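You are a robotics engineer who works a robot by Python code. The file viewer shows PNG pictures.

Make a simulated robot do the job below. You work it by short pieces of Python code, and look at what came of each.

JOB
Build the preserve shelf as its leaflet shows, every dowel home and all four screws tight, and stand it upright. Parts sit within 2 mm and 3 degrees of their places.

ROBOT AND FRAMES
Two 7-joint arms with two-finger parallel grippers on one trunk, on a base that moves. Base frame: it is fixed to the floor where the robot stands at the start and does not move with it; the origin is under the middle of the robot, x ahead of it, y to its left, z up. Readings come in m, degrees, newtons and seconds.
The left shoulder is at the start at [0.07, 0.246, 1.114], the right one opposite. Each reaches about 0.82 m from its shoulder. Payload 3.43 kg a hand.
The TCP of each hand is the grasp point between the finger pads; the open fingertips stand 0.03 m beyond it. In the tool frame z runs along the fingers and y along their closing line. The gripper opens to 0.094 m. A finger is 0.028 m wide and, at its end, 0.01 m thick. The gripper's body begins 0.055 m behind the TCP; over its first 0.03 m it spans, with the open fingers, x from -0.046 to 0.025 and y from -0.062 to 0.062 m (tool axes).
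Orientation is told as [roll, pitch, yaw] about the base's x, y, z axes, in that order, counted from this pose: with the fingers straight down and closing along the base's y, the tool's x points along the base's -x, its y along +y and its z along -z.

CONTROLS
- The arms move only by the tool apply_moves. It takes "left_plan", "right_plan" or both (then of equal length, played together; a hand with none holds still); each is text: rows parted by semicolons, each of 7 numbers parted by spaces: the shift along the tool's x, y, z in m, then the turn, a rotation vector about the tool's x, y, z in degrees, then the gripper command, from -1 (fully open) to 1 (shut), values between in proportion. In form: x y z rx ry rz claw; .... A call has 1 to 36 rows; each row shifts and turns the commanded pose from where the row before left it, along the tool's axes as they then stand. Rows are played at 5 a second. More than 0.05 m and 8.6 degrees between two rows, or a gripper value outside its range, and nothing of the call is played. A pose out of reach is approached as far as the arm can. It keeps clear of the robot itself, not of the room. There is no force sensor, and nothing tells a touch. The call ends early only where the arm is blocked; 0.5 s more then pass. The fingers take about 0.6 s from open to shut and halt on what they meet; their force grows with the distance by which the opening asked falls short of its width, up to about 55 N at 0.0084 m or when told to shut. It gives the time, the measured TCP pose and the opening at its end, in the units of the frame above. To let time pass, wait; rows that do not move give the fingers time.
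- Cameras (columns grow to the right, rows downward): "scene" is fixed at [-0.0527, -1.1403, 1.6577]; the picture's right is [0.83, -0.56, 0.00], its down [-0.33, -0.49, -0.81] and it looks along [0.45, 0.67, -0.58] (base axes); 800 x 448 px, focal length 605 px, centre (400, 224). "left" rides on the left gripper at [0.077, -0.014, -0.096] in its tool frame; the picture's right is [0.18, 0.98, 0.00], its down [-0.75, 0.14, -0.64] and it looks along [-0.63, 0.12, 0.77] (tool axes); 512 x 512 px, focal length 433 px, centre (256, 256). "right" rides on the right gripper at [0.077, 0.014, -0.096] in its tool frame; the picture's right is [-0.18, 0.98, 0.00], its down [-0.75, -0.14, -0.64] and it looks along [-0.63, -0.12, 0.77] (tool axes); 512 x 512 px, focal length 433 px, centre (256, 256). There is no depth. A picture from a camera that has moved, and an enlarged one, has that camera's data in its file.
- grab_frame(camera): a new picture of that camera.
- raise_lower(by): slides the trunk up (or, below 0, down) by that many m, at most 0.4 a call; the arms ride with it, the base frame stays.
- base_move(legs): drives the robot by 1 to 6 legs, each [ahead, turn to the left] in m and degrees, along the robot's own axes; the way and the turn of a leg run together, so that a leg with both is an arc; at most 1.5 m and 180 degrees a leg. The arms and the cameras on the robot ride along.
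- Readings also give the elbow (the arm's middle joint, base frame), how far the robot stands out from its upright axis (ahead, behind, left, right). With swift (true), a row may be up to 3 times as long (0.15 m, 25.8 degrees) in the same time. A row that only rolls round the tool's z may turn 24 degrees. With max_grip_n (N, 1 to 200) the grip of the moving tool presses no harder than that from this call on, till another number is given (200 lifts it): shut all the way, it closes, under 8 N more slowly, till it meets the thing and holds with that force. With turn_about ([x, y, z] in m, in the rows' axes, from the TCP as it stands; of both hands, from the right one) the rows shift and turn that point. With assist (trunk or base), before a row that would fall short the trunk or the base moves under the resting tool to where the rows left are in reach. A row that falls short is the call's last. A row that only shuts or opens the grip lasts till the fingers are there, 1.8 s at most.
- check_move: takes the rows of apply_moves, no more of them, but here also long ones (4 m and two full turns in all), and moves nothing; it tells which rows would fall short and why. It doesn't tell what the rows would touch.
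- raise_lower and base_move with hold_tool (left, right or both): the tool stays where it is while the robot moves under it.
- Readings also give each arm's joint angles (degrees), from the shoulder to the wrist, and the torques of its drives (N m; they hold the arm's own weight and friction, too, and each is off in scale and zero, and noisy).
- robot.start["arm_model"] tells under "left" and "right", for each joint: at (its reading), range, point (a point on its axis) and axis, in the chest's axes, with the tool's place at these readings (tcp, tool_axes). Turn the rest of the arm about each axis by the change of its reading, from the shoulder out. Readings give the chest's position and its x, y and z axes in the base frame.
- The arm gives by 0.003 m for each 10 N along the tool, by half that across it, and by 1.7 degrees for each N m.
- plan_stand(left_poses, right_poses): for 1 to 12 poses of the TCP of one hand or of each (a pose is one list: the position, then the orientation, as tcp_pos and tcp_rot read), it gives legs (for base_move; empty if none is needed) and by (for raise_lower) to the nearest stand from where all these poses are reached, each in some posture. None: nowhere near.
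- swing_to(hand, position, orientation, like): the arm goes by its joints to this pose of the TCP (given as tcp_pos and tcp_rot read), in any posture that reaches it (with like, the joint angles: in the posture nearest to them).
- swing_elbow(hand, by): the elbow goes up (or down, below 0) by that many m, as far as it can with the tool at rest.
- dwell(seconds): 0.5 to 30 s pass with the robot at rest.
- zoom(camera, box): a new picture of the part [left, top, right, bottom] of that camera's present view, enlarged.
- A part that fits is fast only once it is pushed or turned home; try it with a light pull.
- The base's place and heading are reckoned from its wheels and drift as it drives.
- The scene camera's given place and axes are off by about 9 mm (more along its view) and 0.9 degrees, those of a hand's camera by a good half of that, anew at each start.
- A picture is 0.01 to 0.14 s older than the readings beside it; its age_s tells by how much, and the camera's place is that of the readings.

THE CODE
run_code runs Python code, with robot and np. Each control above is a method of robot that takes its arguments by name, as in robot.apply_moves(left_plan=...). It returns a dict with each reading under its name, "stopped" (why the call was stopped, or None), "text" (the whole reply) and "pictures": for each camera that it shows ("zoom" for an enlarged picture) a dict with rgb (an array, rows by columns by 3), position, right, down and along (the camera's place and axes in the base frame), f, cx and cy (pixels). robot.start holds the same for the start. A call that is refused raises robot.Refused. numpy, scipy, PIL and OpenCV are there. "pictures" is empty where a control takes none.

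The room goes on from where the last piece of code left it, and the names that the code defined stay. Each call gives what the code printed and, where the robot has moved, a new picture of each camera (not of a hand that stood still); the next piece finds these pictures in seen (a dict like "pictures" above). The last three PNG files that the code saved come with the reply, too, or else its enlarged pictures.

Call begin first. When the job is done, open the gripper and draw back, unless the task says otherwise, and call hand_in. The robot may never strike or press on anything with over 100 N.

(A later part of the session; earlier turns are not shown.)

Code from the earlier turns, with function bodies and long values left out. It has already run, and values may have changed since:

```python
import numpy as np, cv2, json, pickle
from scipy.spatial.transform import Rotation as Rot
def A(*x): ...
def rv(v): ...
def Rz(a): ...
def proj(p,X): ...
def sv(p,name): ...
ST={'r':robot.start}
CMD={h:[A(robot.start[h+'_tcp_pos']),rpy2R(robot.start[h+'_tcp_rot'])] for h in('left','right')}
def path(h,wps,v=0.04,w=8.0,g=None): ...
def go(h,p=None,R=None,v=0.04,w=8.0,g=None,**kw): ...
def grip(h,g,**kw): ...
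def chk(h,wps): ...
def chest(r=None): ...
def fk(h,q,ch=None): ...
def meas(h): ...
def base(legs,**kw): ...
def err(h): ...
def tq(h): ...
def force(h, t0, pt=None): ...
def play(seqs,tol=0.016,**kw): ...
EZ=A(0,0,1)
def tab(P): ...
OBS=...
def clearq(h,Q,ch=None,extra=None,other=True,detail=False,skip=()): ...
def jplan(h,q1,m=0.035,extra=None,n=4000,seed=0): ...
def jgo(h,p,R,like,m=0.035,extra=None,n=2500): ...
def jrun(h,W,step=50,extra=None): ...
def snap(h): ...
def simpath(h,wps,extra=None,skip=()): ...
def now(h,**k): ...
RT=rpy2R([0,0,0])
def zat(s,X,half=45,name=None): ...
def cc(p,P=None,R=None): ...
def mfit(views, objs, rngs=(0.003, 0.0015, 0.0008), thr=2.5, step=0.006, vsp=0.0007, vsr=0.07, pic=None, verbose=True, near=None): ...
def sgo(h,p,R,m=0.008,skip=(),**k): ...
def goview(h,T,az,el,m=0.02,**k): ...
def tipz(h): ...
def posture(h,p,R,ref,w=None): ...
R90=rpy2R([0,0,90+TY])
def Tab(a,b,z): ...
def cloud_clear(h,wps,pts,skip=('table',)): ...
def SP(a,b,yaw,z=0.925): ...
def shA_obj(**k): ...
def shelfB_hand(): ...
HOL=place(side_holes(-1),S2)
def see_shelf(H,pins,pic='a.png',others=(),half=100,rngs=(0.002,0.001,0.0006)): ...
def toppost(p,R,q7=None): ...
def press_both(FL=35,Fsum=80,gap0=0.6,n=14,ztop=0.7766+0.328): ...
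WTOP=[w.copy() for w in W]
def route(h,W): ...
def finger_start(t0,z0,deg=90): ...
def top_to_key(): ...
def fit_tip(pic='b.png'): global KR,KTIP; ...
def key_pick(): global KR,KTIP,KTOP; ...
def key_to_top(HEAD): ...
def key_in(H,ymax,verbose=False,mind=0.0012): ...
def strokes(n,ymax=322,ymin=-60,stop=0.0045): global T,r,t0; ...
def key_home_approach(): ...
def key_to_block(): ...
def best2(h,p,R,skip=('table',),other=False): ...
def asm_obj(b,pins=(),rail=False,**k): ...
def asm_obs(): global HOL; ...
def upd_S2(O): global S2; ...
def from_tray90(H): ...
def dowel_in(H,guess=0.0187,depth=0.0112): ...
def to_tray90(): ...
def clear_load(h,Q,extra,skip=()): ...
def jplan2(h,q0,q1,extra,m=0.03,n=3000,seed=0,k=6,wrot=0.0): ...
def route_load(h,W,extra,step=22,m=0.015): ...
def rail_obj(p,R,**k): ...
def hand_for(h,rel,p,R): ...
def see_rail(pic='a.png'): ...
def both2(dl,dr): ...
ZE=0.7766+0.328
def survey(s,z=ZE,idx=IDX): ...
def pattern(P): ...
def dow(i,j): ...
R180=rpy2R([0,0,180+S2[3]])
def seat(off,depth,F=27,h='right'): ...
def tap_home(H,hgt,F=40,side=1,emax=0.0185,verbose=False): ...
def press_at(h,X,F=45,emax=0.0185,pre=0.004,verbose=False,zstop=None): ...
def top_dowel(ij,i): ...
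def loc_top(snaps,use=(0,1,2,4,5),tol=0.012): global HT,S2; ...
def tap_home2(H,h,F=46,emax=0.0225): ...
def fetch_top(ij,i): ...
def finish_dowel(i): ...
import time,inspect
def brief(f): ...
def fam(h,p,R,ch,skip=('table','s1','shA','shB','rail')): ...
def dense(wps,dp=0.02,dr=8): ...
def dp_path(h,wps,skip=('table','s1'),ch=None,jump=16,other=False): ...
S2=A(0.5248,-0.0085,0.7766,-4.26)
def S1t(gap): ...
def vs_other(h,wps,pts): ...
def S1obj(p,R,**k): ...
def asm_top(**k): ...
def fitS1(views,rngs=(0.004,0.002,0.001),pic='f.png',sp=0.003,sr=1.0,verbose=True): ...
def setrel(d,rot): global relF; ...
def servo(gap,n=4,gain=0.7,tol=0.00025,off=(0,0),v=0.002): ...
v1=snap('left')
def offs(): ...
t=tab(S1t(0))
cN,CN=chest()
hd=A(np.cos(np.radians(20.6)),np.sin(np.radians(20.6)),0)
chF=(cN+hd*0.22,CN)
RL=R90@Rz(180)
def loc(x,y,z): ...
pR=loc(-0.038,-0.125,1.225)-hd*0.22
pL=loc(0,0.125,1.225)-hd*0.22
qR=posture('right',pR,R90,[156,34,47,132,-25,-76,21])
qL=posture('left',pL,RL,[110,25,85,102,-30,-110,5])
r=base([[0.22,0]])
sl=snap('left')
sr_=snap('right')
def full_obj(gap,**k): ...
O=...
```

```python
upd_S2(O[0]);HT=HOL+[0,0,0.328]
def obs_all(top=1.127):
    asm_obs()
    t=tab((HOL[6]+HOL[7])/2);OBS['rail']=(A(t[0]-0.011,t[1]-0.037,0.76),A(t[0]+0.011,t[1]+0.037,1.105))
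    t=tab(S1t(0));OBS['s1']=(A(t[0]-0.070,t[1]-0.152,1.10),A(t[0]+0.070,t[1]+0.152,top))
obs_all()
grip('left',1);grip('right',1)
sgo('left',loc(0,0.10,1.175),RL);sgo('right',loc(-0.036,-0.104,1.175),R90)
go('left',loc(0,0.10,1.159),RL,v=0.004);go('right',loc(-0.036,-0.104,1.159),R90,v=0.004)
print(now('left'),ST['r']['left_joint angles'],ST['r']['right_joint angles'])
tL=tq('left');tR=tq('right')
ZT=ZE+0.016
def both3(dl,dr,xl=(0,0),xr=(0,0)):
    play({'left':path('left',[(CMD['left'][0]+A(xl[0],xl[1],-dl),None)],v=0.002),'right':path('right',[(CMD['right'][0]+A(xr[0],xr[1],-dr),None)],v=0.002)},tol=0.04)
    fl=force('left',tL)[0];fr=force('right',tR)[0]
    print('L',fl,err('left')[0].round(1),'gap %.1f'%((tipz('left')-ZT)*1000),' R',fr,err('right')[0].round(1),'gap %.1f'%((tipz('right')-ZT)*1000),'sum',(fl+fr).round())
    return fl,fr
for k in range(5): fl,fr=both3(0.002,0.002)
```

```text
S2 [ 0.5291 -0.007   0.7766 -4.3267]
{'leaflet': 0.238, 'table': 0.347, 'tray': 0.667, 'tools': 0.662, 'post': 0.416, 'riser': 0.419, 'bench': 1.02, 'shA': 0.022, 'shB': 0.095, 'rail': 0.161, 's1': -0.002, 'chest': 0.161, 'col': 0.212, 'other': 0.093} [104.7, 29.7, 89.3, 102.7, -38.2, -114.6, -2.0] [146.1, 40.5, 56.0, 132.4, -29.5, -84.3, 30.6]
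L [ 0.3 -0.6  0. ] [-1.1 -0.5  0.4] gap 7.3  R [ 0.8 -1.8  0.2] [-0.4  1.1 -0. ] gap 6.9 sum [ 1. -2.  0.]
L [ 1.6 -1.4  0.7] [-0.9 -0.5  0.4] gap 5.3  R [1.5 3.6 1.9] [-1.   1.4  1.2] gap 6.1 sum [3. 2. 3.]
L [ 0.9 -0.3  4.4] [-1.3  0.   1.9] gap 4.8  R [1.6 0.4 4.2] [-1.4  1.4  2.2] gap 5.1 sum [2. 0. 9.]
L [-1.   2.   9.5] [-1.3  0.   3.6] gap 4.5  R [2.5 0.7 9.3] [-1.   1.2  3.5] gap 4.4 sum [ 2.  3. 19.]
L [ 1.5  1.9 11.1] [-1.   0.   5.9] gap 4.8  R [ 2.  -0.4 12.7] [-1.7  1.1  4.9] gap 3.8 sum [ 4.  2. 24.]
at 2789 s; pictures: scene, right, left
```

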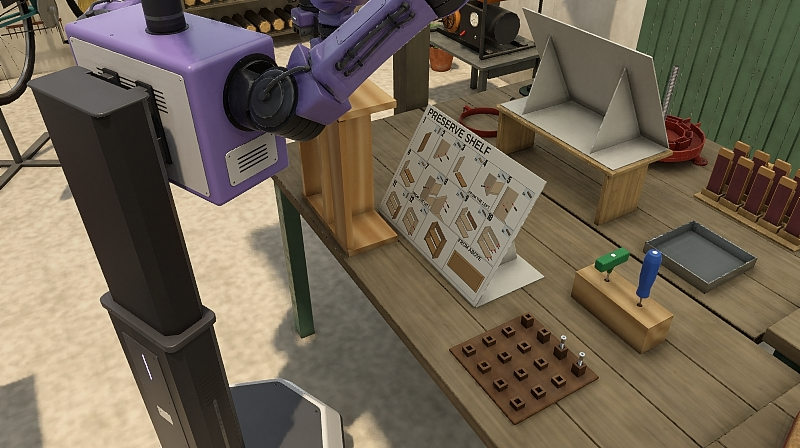

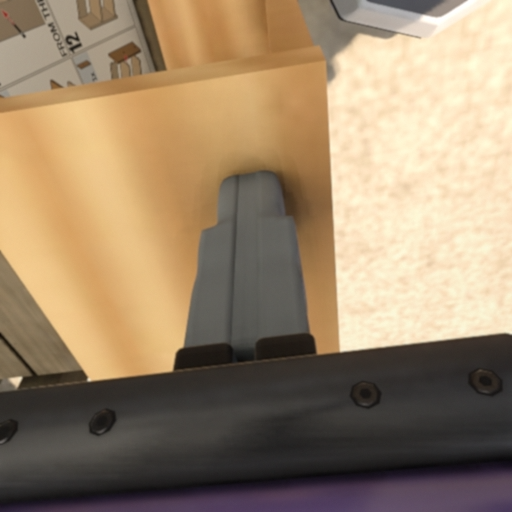

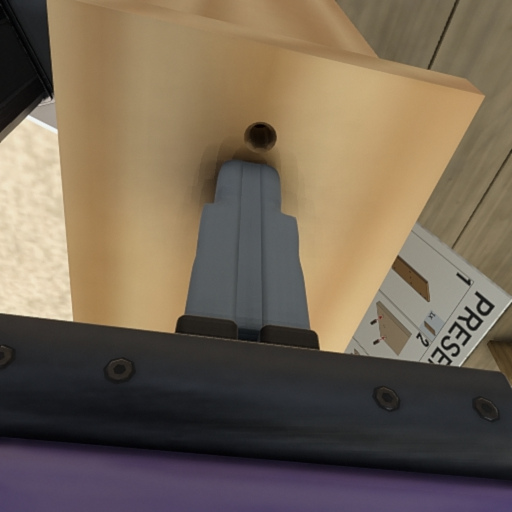

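```python
for k in range(9):
    dl=float(np.clip((39-fl[2])/2600,0,0.002));dr=float(np.clip((39-fr[2])/2600,0,0.002))
    if err('left')[0][2]>16.5: dl=0
    if err('right')[0][2]>16.5: dr=0
    if max(dl,dr)<0.0006: break
    fl,fr=both3(dl,dr)
```

```text
L [ 2.9  0.5 15.9] [-1.3 -0.2  7.4] gap 4.3  R [ 2.7 -3.2 17.1] [-2.   1.2  6.4] gap 3.3 sum [ 6. -3. 33.]
L [ 2.3  2.1 17.8] [-1.9  0.2  8.7] gap 3.6  R [ 3.9 -2.3 21. ] [-1.6  1.2  8.1] gap 3.0 sum [ 6. -0. 39.]
L [ 4.2  1.4 22.4] [-1.9  0.4 10.6] gap 3.5  R [ 4.  -3.3 24.6] [-1.9  1.3  9.7] gap 2.6 sum [ 8. -2. 47.]
L [ 4.4  1.7 25.5] [-2.1 -0.4 12.1] gap 3.0  R [ 2.3  0.4 27.9] [-2.   0.3 11.6] gap 2.5 sum [ 7.  2. 53.]
L [ 5.3  1.8 28.3] [-2.2 -0.3 13.6] gap 2.5  R [ 3.6 -2.6 32.1] [-2.3  0.4 13.1] gap 2.0 sum [ 9. -1. 60.]
L [ 4.5  3.1 31.8] [-2.  -0.2 14.7] gap 1.6  R [ 3.8 -2.5 36.2] [-2.3  0.7 14.5] gap 1.4 sum [ 8.  1. 68.]
L [ 7.2  2.2 34.8] [-1.9 -0.2 16.5] gap 1.4  R [ 4.4 -2.1 36.8] [-2.3  0.7 15.4] gap 1.3 sum [12.  0. 72.]
L [ 5.4  4.3 33.6] [-2.   0.  16.6] gap 1.5  R [ 2.5 -6.6 38.4] [-2.6  0.8 16.1] gap 1.1 sum [ 8. -2. 72.]
at 2793 s; pictures: scene, right, left
```

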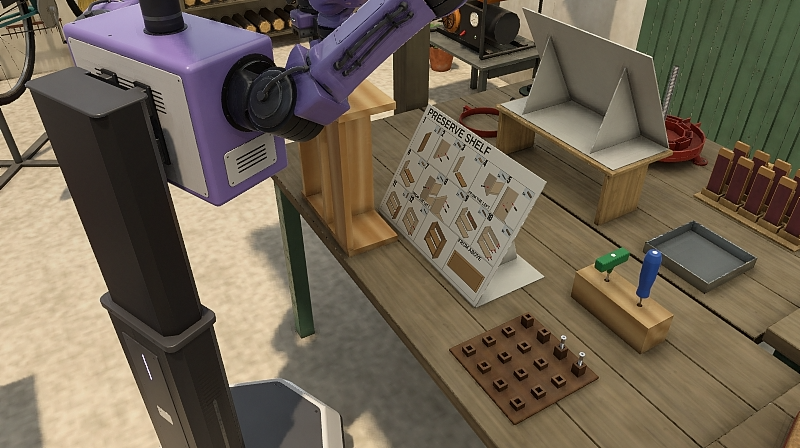

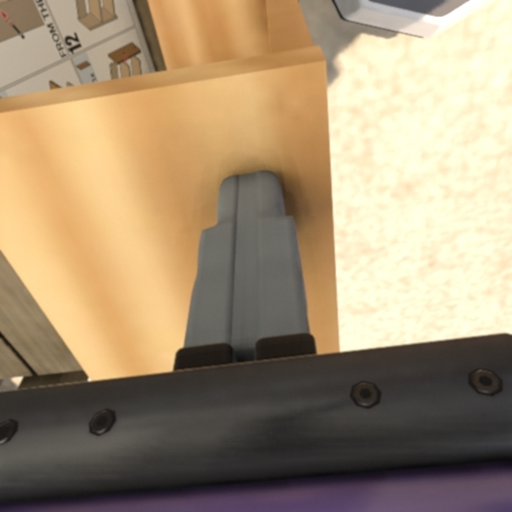

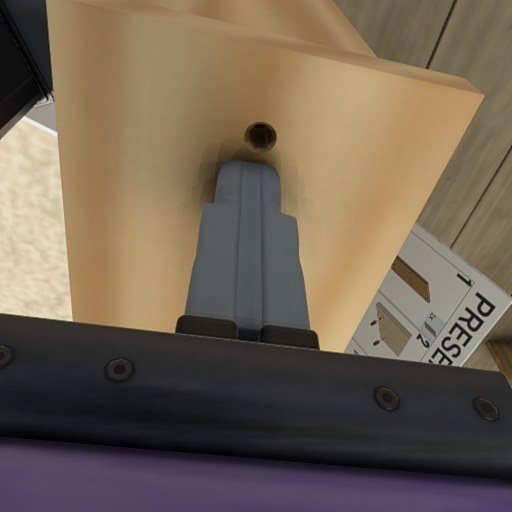

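```python
for k in range(3): fl,fr=both3(-0.005,-0.005)
fl,fr=both3(-0.004,-0.004)
play({'left':path('left',[(CMD['left'][0]+EZ*0.05,None)],v=0.015),'right':path('right',[(CMD['right'][0]+EZ*0.05,None)],v=0.015)})
obs_all(1.123)
grip('left',-1)
T=loc(-0.06,0.03,ZE)
try: goview('left',T,110,5,m=0.025,dist=(0.24,0.32),uvv=(130,210),spread=8)
except RuntimeError as e: print(e)
```

```text
L [ 3.1  2.6 23.4] [-1.6 -0.5 11.2] gap 1.1  R [ 3.8  2.2 24.7] [-2.   0.5 11.4] gap 1.3 sum [ 7.  5. 48.]
L [ 2.1  1.1 11.4] [-0.6  0.2  6.6] gap 1.5  R [ 3.7 -0.9 12.4] [-1.   0.4  5.4] gap 0.4 sum [ 6.  0. 24.]
L [ 1.2 -0.3  4.2] [-1.  -0.4  2. ] gap 1.9  R [ 0.8 -1.9  2.9] [-1.5 -0.2  0.7] gap 0.7 sum [ 2. -2.  7.]
L [-2.5  1.2 -0.2] [-1.9  0.5 -0.5] gap 3.4  R [ 0.1 -1.7 -2.4] [-1.9  1.2 -0.1] gap 3.8 sum [-2. -0. -3.]
view (107, 5, 0.31) tcp [0.412 0.19  1.154] clear 0.042
at 2802 s; pictures: scene, right, left
```

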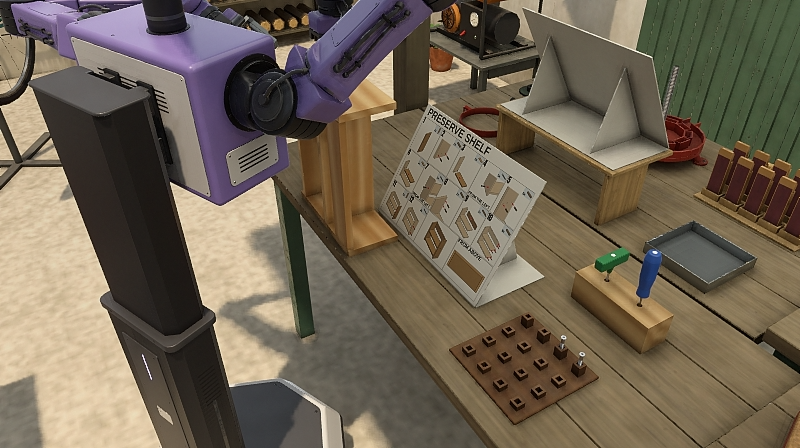

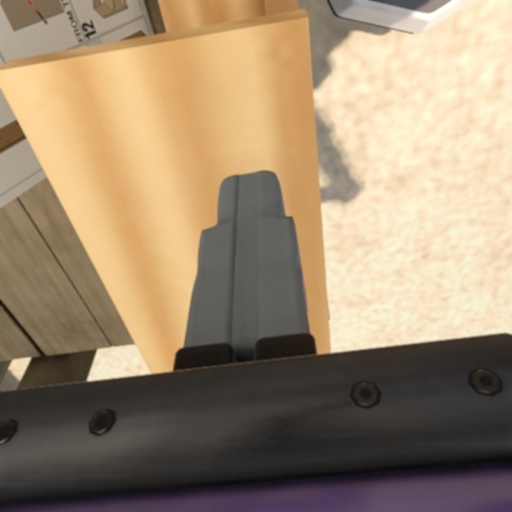

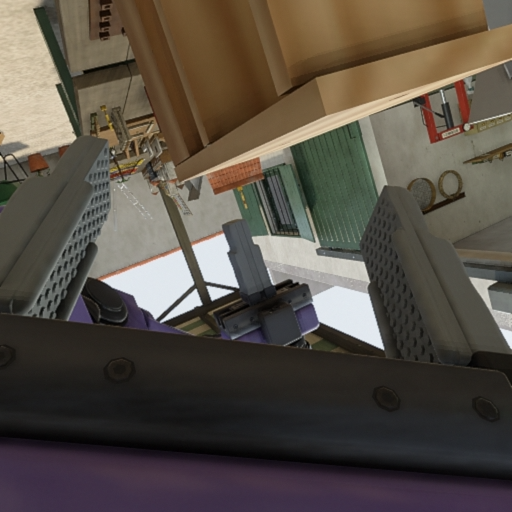

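```python
sgo('left',CMD['left'][0]+A(-0.015,0,-0.035),CMD['left'][1])
s=snap('left');print(cc(s)['position'])
def joints_pic(s,z=ZE,name='a.png',half=(36,24,24)):
    ims=[]
    for X,hf in zip((loc(-0.065,0.125,z),loc(-0.065,-0.014,z),loc(-0.065,-0.11,z)),half):
        zz=zat(s,X,hf);im=zz['rgb'].copy();cam=cc(zz)
        a=proj(cam,X);b=proj(cam,X+EZ*0.001);print('px/mm',np.linalg.norm(a-b).round(1))
        ims.append(im)
    sv(np.concatenate(ims,1),name)
joints_pic(s)
```

```text
[0.3648 0.3188 1.0988]
px/mm 14.5
px/mm 13.6
px/mm 10.8
at 2803 s; pictures: scene, left, a.png
```

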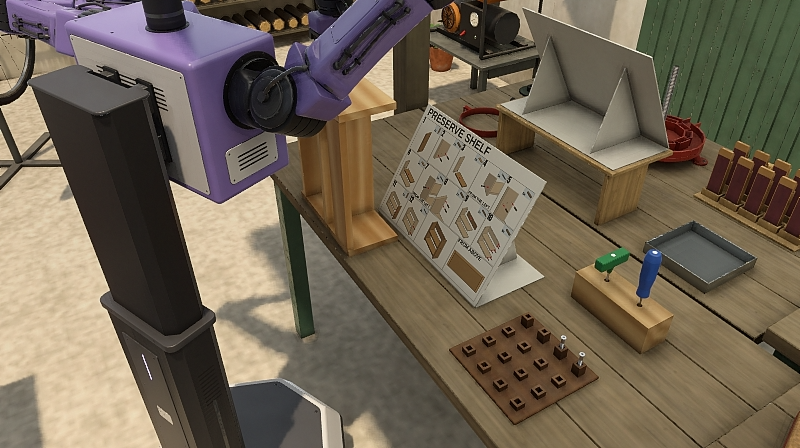

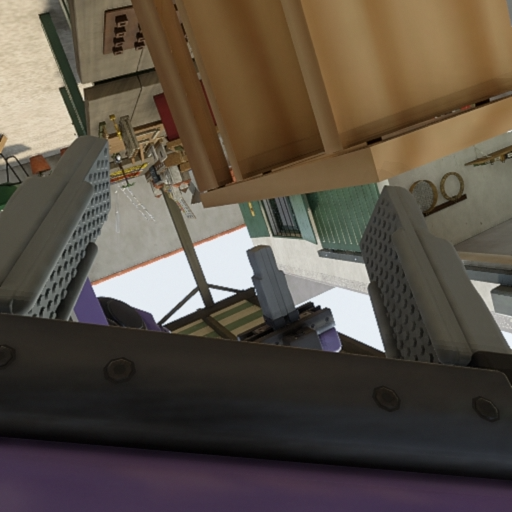

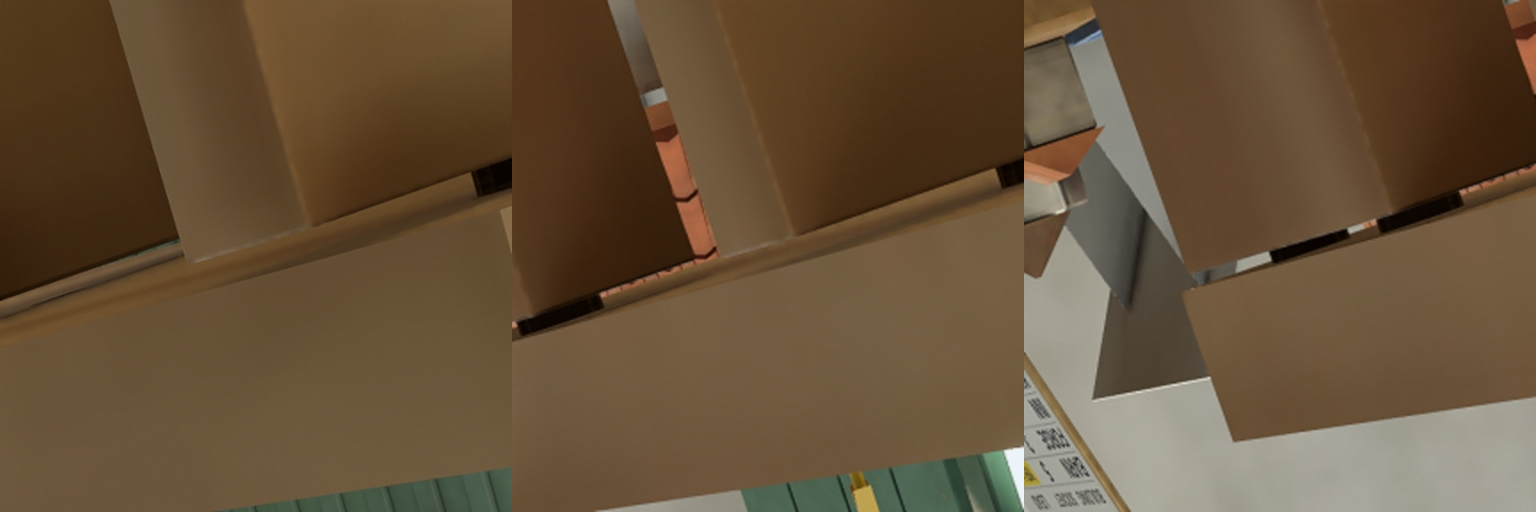

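```python
VJ=(CMD['left'][0].copy(),CMD['left'][1].copy(),A(ST['r']['left_joint angles']))
ex=Rz(S2[3])@A(1,0,0)
RLt=rv(-ex*7)@RL; RRt=rv(ex*7)@R90
print(RLt[:,2],RRt[:,2])
def tcp_at(x,y,z,R): return loc(x,y,z)-R[:,2]*0.0295
sgo('right',tcp_at(-0.043,-0.130,ZT+0.03,RRt),RRt)
sgo('left',CMD['left'][0]+A(0,0.02,0.10),CMD['left'][1])
grip('left',1)
sgo('left',loc(0,0.12,1.21),RL)
p_=tcp_at(-0.02,-0.008,ZT+0.03,RLt)
print(simpath('left',[(p_,RLt)]),chk('left',[(p_,RLt)]))
```

```text
[-0.0092 -0.1215 -0.9925] [ 0.0092  0.1215 -0.9925]
{'leaflet': 0.263, 'table': 0.367, 'tray': 0.588, 'tools': 0.6, 'post': 0.416, 'riser': 0.422, 'bench': 0.934, 'shA': 0.066, 'shB': 0.04, 'rail': 0.073, 's1': 0.022, 'chest': 0.141, 'col': 0.196, 'other': 0.047} every row is in reach
at 2809 s; pictures: scene, right, left
```

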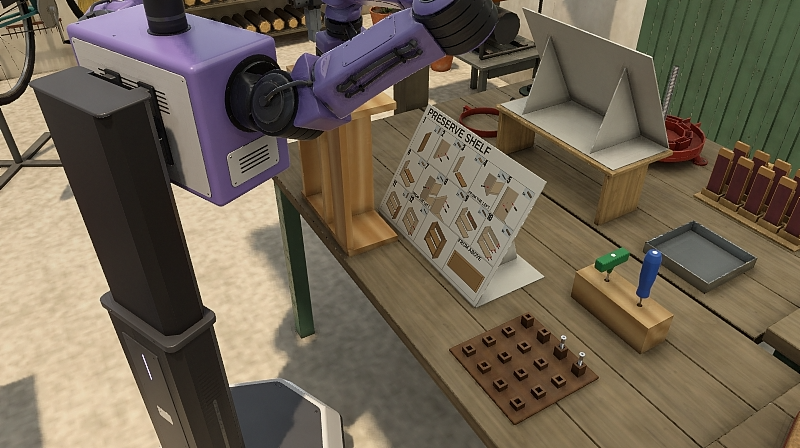

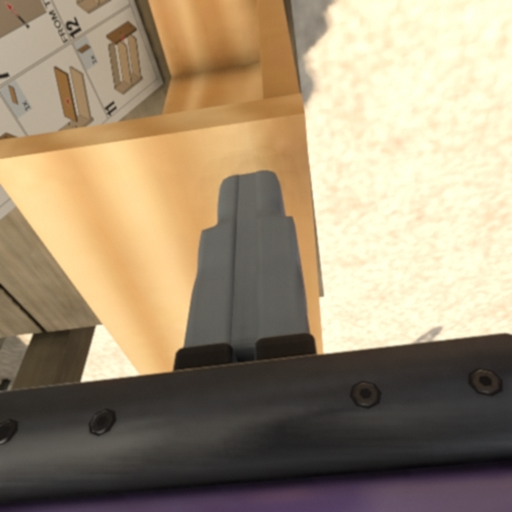

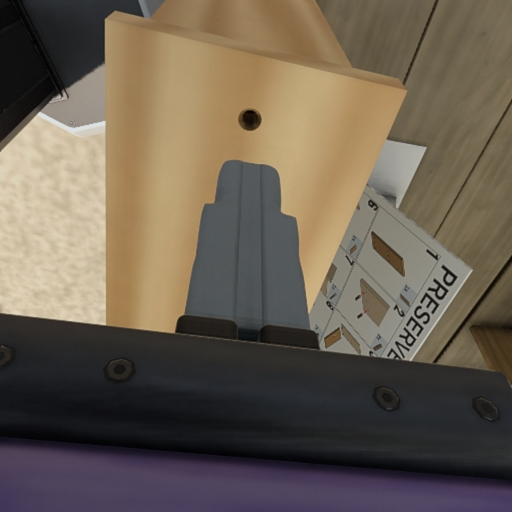

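```python
def press2(pl,pr,Rl,Rr,z0,F=38,emax=16.0,n=12):
    global tL,tR
    a=tcp_at(pl[0],pl[1],z0+0.005,Rl);b=tcp_at(pr[0],pr[1],z0+0.005,Rr)
    go('left',a,Rl,v=0.008);go('right',b,Rr,v=0.008)
    tL=tq('left');tR=tq('right')
    fl,fr=both3(0.007,0.007)
    for k in range(n):
        dl=float(np.clip((F-fl[2])/2600,0,0.003 if fl[2]<22 else 0.002));dr=float(np.clip((F-fr[2])/2600,0,0.003 if fr[2]<22 else 0.002))
        dl=min(dl,max(0,(emax-err('left')[0][2])/1000));dr=min(dr,max(0,(emax-err('right')[0][2])/1000))
        if max(dl,dr)<0.0006: break
        fl,fr=both3(dl,dr,xl=(np.clip(fl[0]/12000,-5e-4,5e-4),0),xr=(np.clip(fr[0]/12000,-5e-4,5e-4),0))
    play({'left':path('left',[(a+EZ*0.001,None)],v=0.003),'right':path('right',[(b+EZ*0.001,None)],v=0.003)},tol=0.04)
    play({'left':path('left',[(a+EZ*0.03,None)],v=0.015),'right':path('right',[(b+EZ*0.03,None)],v=0.015)})
sgo('left',tcp_at(-0.022,-0.018,ZT+0.03,RLt),RLt);print(now('left')['other'])
press2((-0.022,-0.018),(-0.043,-0.130),RLt,RRt,ZT+0.003)
```

```text
0.037
L [-0.1  1.4  2.9] [-1.  -0.7  2.3] gap 3.1  R [-0.2  2.   4.8] [-2.3  0.5  1.8] gap 2.6 sum [-0.  3.  8.]
L [ 1.3  1.  10.1] [-1.3 -1.1  4.7] gap 2.5  R [-1.7  6.  11.5] [-2.7  0.3  4.2] gap 1.9 sum [-0.  7. 22.]
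L [ 2.7  1.5 17.6] [-2.1 -0.3  8.1] gap 2.9  R [ 2.   2.3 19.8] [-2.9  0.7  8.2] gap 3.0 sum [ 5.  4. 37.]
L [ 1.7  0.1 21.6] [-2.1 -0.4 10.7] gap 2.5  R [ 1.2  6.4 24.8] [-3.1  0.5 10.5] gap 2.3 sum [ 3.  6. 46.]
L [ 0.9  2.3 29.1] [-2.8 -0.7 13.3] gap 2.0  R [ 3.6  7.  29.1] [-3.7  0.4 11.5] gap 1.3 sum [ 4.  9. 58.]
L [ 1.9  2.9 33.6] [-3.5 -0.6 14.9] gap 1.7  R [ 2.4  0.9 33.6] [-4.2  0.3 12.7] gap 0.5 sum [ 4.  4. 67.]
L [ 4.1  0.2 37. ] [-3.7 -1.3 16.9] gap 2.6  R [ 2.6  1.1 36.5] [-4.3 -0.2 14.8] gap 0.9 sum [ 7.  1. 74.]
at 2824 s; pictures: scene, right, left
```

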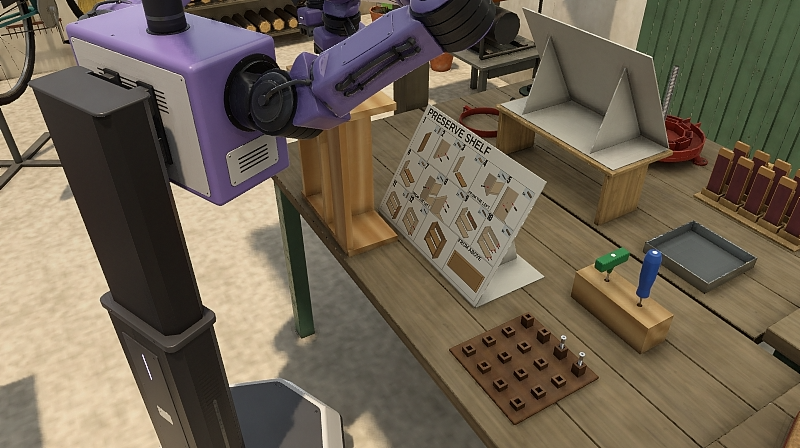

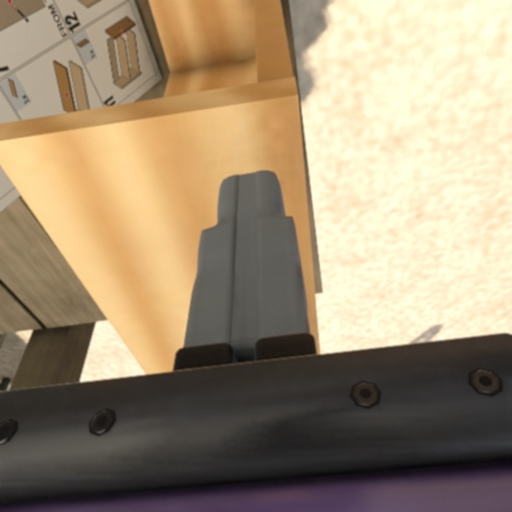

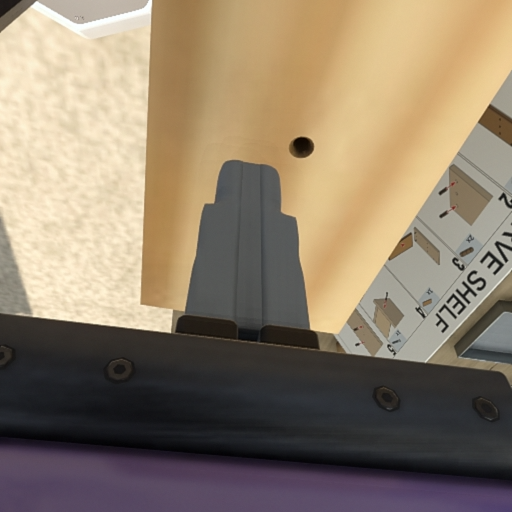

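```python
sgo('left',tcp_at(0.0,0.131,ZT+0.033,RLt),RLt)
sgo('right',tcp_at(0.0,0.018,ZT+0.033,RRt),RRt);print(now('left')['other'],ST['r']['right_joint angles'])
press2((0.0,0.131),(0.0,0.018),RLt,RRt,ZT+0.003)
sgo('right',tcp_at(0.0,-0.1,ZT+0.06,RRt),RRt)
def to_VJ():
    sgo('left',loc(0,0.16,1.22),RL);grip('left',-1)
    sgo('left',VJ[0]+A(0,0.02,0.10),VJ[1]);sgo('left',VJ[0],VJ[1])
to_VJ();s=snap('left');joints_pic(s)
```

```text
0.032 [137.0, 23.9, 62.4, 109.6, -28.7, -79.6, 25.5]
L [ 2.6 -0.3  4.1] [-2.9  0.2  2.5] gap 3.3  R [-1.3 -3.   3.4] [-2.8  0.5  1.1] gap 1.8 sum [ 1. -3.  8.]
L [ 3.6  0.4 12. ] [-3.1  0.2  6.2] gap 4.0  R [ 1.7 -1.7 10. ] [-2.2  0.6  4.8] gap 2.6 sum [ 5. -1. 22.]
L [ 4.4  0.6 15.8] [-4.3  0.3  8. ] gap 2.8  R [ 0.9  2.2 16.4] [-3.1  1.   7.3] gap 2.1 sum [ 5.  3. 32.]
L [-1.7  2.6 19.6] [-3.1  0.8 10.8] gap 2.6  R [ 3.6  1.3 22. ] [-2.7  0.2 10.5] gap 2.3 sum [ 2.  4. 42.]
L [ 7.3  1.1 26.1] [-3.1 -0.5 12.5] gap 1.3  R [ 1.8 -0.1 24.2] [-2.6  0.3 11.8] gap 1.6 sum [ 9.  1. 50.]
L [-0.4  2.6 29.6] [-3.2 -0.  14.1] gap 0.9  R [ 4.6  1.  28.7] [-2.6  0.9 13.5] gap 1.2 sum [ 4.  4. 58.]
L [ 1.1  3.  31.1] [-3.9  0.5 16.1] gap 1.0  R [ 2.9  3.6 32.4] [-2.9  1.2 15.3] gap 1.1 sum [ 4.  7. 64.]
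L [ 3.8  1.2 31.2] [-4.4  0.2 16.1] gap 0.9  R [ 1.5 -0.8 33.8] [-3.8  0.9 16. ] gap 1.1 sum [ 5.  0. 65.]
px/mm 14.6
px/mm 13.7
px/mm 10.9
at 2847 s; pictures: scene, right, left, a.png
```

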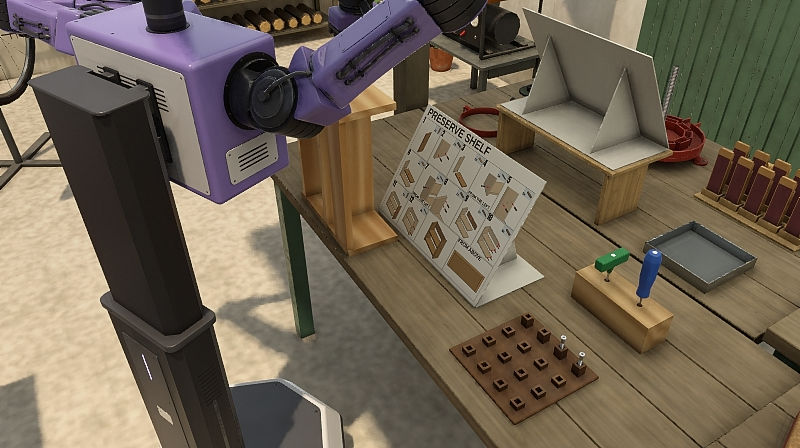

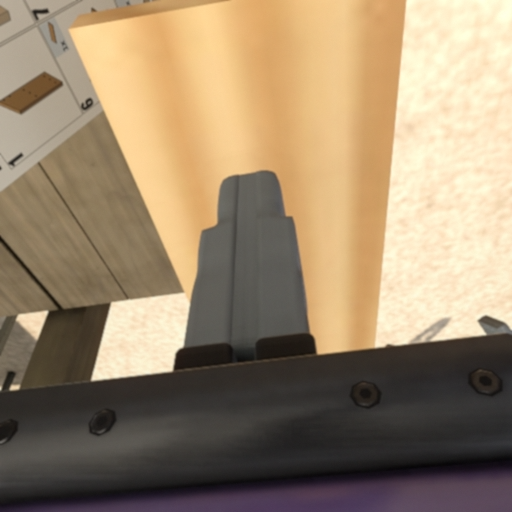

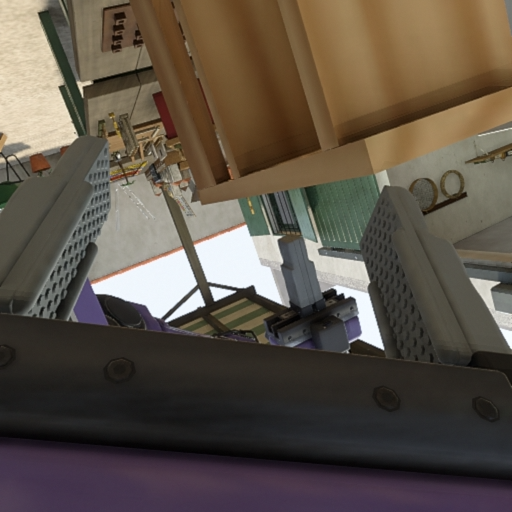

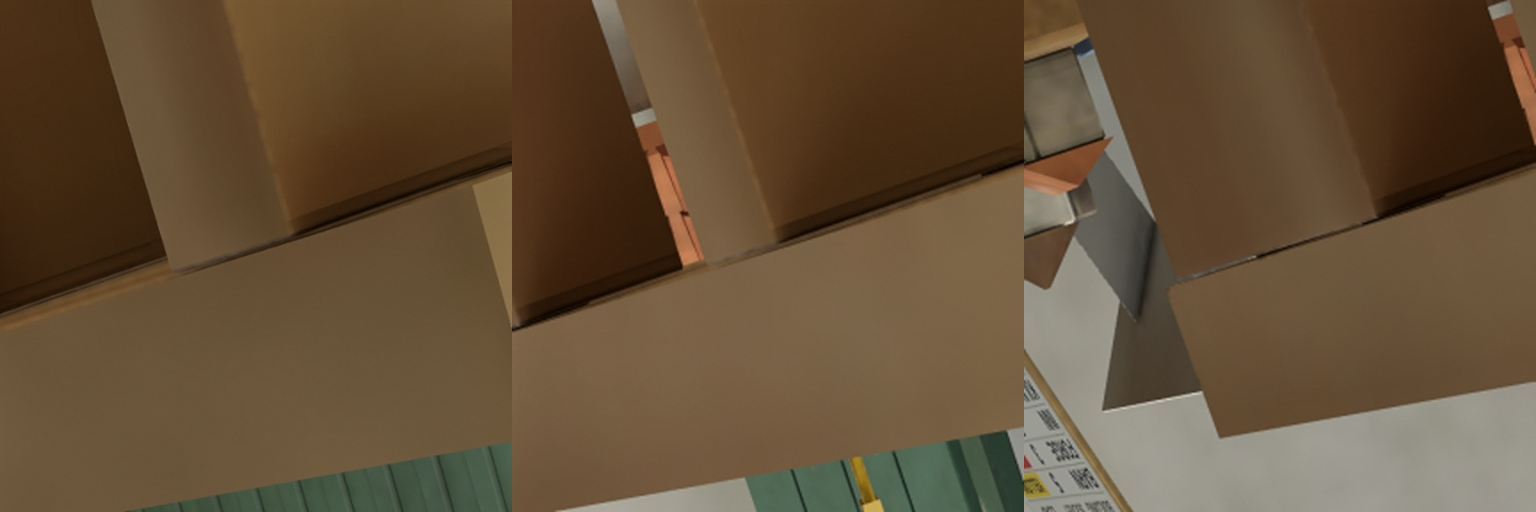

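```python
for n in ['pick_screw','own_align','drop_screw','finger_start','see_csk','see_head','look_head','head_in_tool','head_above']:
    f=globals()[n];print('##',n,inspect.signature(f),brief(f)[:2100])
```

```text
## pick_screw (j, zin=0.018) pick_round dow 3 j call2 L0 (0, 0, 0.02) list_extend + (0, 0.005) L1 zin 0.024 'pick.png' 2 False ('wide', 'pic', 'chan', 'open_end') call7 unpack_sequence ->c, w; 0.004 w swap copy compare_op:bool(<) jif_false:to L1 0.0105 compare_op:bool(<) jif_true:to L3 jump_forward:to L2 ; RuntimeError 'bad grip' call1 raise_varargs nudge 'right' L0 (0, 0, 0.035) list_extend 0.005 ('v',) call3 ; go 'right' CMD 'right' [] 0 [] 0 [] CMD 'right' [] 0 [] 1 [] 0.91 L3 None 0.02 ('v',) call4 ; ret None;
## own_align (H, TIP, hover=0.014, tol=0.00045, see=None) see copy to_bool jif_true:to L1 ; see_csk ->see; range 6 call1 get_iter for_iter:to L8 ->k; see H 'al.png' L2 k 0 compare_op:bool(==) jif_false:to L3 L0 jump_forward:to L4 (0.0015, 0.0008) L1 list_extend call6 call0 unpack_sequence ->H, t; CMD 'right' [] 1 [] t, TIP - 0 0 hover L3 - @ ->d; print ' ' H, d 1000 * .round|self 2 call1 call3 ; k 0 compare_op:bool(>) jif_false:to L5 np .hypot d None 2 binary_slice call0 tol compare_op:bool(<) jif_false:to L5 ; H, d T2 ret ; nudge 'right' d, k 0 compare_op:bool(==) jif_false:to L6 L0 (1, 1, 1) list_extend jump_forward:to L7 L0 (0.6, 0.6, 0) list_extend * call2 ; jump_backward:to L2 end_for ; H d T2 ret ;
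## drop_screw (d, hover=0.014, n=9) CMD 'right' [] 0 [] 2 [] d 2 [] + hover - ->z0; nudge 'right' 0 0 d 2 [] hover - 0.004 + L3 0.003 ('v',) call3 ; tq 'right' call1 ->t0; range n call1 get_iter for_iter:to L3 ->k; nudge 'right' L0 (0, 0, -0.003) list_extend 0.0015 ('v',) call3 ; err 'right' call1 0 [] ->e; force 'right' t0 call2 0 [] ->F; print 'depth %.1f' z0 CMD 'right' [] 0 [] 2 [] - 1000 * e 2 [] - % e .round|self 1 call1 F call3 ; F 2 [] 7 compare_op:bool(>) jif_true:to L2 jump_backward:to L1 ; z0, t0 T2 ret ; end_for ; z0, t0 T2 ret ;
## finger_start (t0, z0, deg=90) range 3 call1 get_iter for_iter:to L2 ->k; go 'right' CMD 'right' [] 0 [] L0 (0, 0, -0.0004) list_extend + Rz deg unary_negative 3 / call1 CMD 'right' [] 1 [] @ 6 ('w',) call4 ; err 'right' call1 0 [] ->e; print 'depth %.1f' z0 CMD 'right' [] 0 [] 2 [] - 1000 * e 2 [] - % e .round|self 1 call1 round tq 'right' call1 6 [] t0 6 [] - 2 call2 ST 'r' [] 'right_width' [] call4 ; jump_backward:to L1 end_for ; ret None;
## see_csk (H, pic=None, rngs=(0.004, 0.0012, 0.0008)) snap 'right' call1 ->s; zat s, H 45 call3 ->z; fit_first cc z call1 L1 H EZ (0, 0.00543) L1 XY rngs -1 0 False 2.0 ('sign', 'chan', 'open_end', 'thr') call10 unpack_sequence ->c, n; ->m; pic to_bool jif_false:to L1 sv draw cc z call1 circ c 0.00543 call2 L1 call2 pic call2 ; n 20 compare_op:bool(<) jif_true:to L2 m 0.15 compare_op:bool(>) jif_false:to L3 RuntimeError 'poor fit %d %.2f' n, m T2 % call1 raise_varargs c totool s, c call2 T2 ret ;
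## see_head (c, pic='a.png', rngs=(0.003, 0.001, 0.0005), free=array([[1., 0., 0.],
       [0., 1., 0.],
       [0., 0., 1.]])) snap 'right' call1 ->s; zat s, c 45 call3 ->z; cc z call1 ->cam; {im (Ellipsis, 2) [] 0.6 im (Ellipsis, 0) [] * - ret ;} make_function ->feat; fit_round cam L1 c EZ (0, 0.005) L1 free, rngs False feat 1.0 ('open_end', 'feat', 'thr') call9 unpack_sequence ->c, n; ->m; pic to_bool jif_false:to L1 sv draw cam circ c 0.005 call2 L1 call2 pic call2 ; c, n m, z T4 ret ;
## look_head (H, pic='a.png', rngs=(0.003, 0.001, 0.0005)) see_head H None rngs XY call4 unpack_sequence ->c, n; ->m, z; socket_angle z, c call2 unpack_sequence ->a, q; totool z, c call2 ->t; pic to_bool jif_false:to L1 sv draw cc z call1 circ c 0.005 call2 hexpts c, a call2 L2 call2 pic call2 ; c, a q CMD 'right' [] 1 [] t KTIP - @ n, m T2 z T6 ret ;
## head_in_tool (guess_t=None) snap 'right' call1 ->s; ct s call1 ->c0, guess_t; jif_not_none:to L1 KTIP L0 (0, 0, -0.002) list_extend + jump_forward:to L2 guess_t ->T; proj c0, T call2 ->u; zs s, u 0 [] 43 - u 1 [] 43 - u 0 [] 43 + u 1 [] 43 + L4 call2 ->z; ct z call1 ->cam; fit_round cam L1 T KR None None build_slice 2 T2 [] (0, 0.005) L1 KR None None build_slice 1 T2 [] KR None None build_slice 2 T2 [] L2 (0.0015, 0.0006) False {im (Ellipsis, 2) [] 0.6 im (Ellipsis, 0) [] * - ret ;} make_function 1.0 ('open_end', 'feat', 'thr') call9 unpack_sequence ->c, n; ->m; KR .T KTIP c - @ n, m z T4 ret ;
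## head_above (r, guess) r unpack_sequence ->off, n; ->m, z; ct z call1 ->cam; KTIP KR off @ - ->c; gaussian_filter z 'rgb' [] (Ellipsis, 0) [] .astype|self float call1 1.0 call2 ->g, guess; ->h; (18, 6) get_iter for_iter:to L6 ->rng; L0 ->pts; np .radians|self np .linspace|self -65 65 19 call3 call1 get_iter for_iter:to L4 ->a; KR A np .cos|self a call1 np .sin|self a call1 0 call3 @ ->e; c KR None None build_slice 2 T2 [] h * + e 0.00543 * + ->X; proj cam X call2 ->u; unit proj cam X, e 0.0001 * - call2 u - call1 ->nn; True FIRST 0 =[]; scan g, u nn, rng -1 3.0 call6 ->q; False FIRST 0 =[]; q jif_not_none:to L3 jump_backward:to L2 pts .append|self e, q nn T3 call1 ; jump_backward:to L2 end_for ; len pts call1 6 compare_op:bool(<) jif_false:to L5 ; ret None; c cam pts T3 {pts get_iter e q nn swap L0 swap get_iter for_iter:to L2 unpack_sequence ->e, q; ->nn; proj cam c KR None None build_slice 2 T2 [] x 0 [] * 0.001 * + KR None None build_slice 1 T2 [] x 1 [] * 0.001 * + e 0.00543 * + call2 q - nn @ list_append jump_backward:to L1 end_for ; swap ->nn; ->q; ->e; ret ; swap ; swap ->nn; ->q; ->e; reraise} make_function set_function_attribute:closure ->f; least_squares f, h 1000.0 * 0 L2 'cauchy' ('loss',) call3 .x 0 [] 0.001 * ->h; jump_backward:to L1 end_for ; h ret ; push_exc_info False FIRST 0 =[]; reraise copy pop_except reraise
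at 2847 s; pictures: none, as the robot has not moved
```

```python
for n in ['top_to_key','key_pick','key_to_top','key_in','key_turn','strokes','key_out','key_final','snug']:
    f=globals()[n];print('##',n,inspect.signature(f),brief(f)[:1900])
```

```text
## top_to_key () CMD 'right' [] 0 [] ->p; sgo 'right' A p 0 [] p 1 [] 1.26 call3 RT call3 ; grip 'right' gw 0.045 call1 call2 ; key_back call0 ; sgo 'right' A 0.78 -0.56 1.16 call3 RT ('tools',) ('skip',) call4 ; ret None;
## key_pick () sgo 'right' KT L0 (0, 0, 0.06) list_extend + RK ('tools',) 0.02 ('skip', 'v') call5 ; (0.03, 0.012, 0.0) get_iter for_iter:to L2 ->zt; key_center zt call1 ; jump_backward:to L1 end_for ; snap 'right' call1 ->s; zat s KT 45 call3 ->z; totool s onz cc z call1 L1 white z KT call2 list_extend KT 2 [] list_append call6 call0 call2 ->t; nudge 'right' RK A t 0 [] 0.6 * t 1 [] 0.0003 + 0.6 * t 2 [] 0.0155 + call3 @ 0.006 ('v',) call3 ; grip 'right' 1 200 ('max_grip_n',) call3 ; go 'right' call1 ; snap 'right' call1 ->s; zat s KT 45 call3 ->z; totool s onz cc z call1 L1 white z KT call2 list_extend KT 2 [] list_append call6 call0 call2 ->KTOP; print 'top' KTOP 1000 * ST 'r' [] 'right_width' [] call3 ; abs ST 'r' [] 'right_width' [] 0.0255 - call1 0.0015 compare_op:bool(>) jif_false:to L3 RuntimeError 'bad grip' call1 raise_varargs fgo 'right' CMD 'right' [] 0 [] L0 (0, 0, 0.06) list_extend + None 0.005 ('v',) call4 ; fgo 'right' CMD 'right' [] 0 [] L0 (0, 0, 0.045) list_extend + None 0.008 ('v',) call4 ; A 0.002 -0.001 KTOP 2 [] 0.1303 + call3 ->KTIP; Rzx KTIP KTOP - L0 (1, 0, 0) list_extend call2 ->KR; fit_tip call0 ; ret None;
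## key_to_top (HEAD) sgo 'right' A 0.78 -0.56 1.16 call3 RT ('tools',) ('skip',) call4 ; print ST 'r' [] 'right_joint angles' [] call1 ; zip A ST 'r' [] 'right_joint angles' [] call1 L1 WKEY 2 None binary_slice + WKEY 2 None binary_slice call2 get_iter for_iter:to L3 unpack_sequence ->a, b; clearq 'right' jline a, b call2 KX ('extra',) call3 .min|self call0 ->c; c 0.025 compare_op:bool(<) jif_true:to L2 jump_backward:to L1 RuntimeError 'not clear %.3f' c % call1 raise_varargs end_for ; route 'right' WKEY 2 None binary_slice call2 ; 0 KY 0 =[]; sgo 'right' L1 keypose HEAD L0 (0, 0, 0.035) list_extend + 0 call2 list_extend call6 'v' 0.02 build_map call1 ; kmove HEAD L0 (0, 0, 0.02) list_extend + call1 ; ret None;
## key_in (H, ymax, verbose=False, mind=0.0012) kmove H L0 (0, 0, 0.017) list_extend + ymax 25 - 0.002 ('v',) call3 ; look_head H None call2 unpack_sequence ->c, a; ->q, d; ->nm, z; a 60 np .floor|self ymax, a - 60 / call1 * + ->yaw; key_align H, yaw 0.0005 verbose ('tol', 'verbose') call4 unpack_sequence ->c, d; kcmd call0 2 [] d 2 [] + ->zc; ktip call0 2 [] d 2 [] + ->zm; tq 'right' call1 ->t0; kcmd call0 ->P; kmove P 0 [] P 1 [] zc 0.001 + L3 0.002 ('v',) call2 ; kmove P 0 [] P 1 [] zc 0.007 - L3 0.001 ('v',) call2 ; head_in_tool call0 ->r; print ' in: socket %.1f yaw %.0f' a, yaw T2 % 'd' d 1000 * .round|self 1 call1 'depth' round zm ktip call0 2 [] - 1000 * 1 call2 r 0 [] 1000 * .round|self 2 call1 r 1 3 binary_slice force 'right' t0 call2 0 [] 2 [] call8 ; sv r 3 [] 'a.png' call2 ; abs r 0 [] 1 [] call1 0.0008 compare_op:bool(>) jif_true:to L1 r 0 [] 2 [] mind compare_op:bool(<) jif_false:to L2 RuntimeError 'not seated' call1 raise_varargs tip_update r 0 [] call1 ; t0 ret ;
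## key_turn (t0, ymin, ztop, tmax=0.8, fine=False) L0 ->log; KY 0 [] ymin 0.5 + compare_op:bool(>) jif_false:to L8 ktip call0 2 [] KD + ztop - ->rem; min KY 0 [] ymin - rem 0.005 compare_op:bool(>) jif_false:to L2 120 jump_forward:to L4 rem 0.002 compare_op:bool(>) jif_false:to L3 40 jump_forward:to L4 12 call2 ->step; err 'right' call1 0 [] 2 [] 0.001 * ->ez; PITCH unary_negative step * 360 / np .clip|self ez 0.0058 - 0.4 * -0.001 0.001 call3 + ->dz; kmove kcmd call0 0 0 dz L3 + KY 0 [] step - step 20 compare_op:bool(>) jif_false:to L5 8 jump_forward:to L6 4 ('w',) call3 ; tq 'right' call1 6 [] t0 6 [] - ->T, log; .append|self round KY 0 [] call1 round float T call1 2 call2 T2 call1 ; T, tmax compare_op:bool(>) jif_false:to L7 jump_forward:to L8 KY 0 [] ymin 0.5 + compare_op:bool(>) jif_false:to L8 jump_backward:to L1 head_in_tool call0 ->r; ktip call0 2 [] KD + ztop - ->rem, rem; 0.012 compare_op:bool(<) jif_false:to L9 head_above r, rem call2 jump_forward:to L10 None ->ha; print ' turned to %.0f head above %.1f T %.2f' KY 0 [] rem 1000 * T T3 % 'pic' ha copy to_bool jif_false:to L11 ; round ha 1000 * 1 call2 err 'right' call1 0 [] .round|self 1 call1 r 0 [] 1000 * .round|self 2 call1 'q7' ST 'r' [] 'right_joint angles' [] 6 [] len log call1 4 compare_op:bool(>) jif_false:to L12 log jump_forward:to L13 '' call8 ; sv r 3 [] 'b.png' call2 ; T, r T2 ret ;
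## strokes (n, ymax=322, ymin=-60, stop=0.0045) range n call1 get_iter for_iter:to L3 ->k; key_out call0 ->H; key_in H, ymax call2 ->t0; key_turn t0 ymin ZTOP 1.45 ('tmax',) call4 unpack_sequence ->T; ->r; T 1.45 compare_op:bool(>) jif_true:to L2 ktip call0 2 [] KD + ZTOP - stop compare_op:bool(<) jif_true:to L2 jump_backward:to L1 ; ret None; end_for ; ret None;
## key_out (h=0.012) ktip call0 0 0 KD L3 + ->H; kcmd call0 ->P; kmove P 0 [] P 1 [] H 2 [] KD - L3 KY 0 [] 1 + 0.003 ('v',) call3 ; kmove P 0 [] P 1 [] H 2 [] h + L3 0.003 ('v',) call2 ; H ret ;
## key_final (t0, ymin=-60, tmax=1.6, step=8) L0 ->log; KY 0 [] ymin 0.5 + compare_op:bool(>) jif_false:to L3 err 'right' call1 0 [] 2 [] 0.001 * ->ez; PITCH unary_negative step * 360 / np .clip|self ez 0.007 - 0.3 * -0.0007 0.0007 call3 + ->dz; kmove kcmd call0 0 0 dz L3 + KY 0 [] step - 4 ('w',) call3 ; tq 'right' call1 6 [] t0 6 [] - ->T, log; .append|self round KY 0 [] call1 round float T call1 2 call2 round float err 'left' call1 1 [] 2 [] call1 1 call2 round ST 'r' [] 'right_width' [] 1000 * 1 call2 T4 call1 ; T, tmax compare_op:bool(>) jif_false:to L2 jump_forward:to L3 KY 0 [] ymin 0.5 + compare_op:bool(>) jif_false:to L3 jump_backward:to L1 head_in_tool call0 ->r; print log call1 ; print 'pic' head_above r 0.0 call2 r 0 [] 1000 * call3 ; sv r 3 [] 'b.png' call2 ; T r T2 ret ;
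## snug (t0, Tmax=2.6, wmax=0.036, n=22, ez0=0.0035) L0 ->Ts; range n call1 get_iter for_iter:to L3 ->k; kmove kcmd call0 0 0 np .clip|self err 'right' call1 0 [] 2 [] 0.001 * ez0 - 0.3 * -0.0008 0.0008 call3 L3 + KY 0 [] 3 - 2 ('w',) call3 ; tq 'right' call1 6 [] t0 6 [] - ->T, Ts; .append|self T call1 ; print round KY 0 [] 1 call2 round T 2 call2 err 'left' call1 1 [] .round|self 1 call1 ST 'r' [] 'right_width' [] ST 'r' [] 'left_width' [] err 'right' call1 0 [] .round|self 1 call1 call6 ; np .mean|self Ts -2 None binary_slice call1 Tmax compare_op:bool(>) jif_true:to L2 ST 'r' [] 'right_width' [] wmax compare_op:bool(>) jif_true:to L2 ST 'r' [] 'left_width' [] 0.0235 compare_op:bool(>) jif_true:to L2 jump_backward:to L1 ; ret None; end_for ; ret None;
at 2847 s; pictures: none, as the robot has not moved
```

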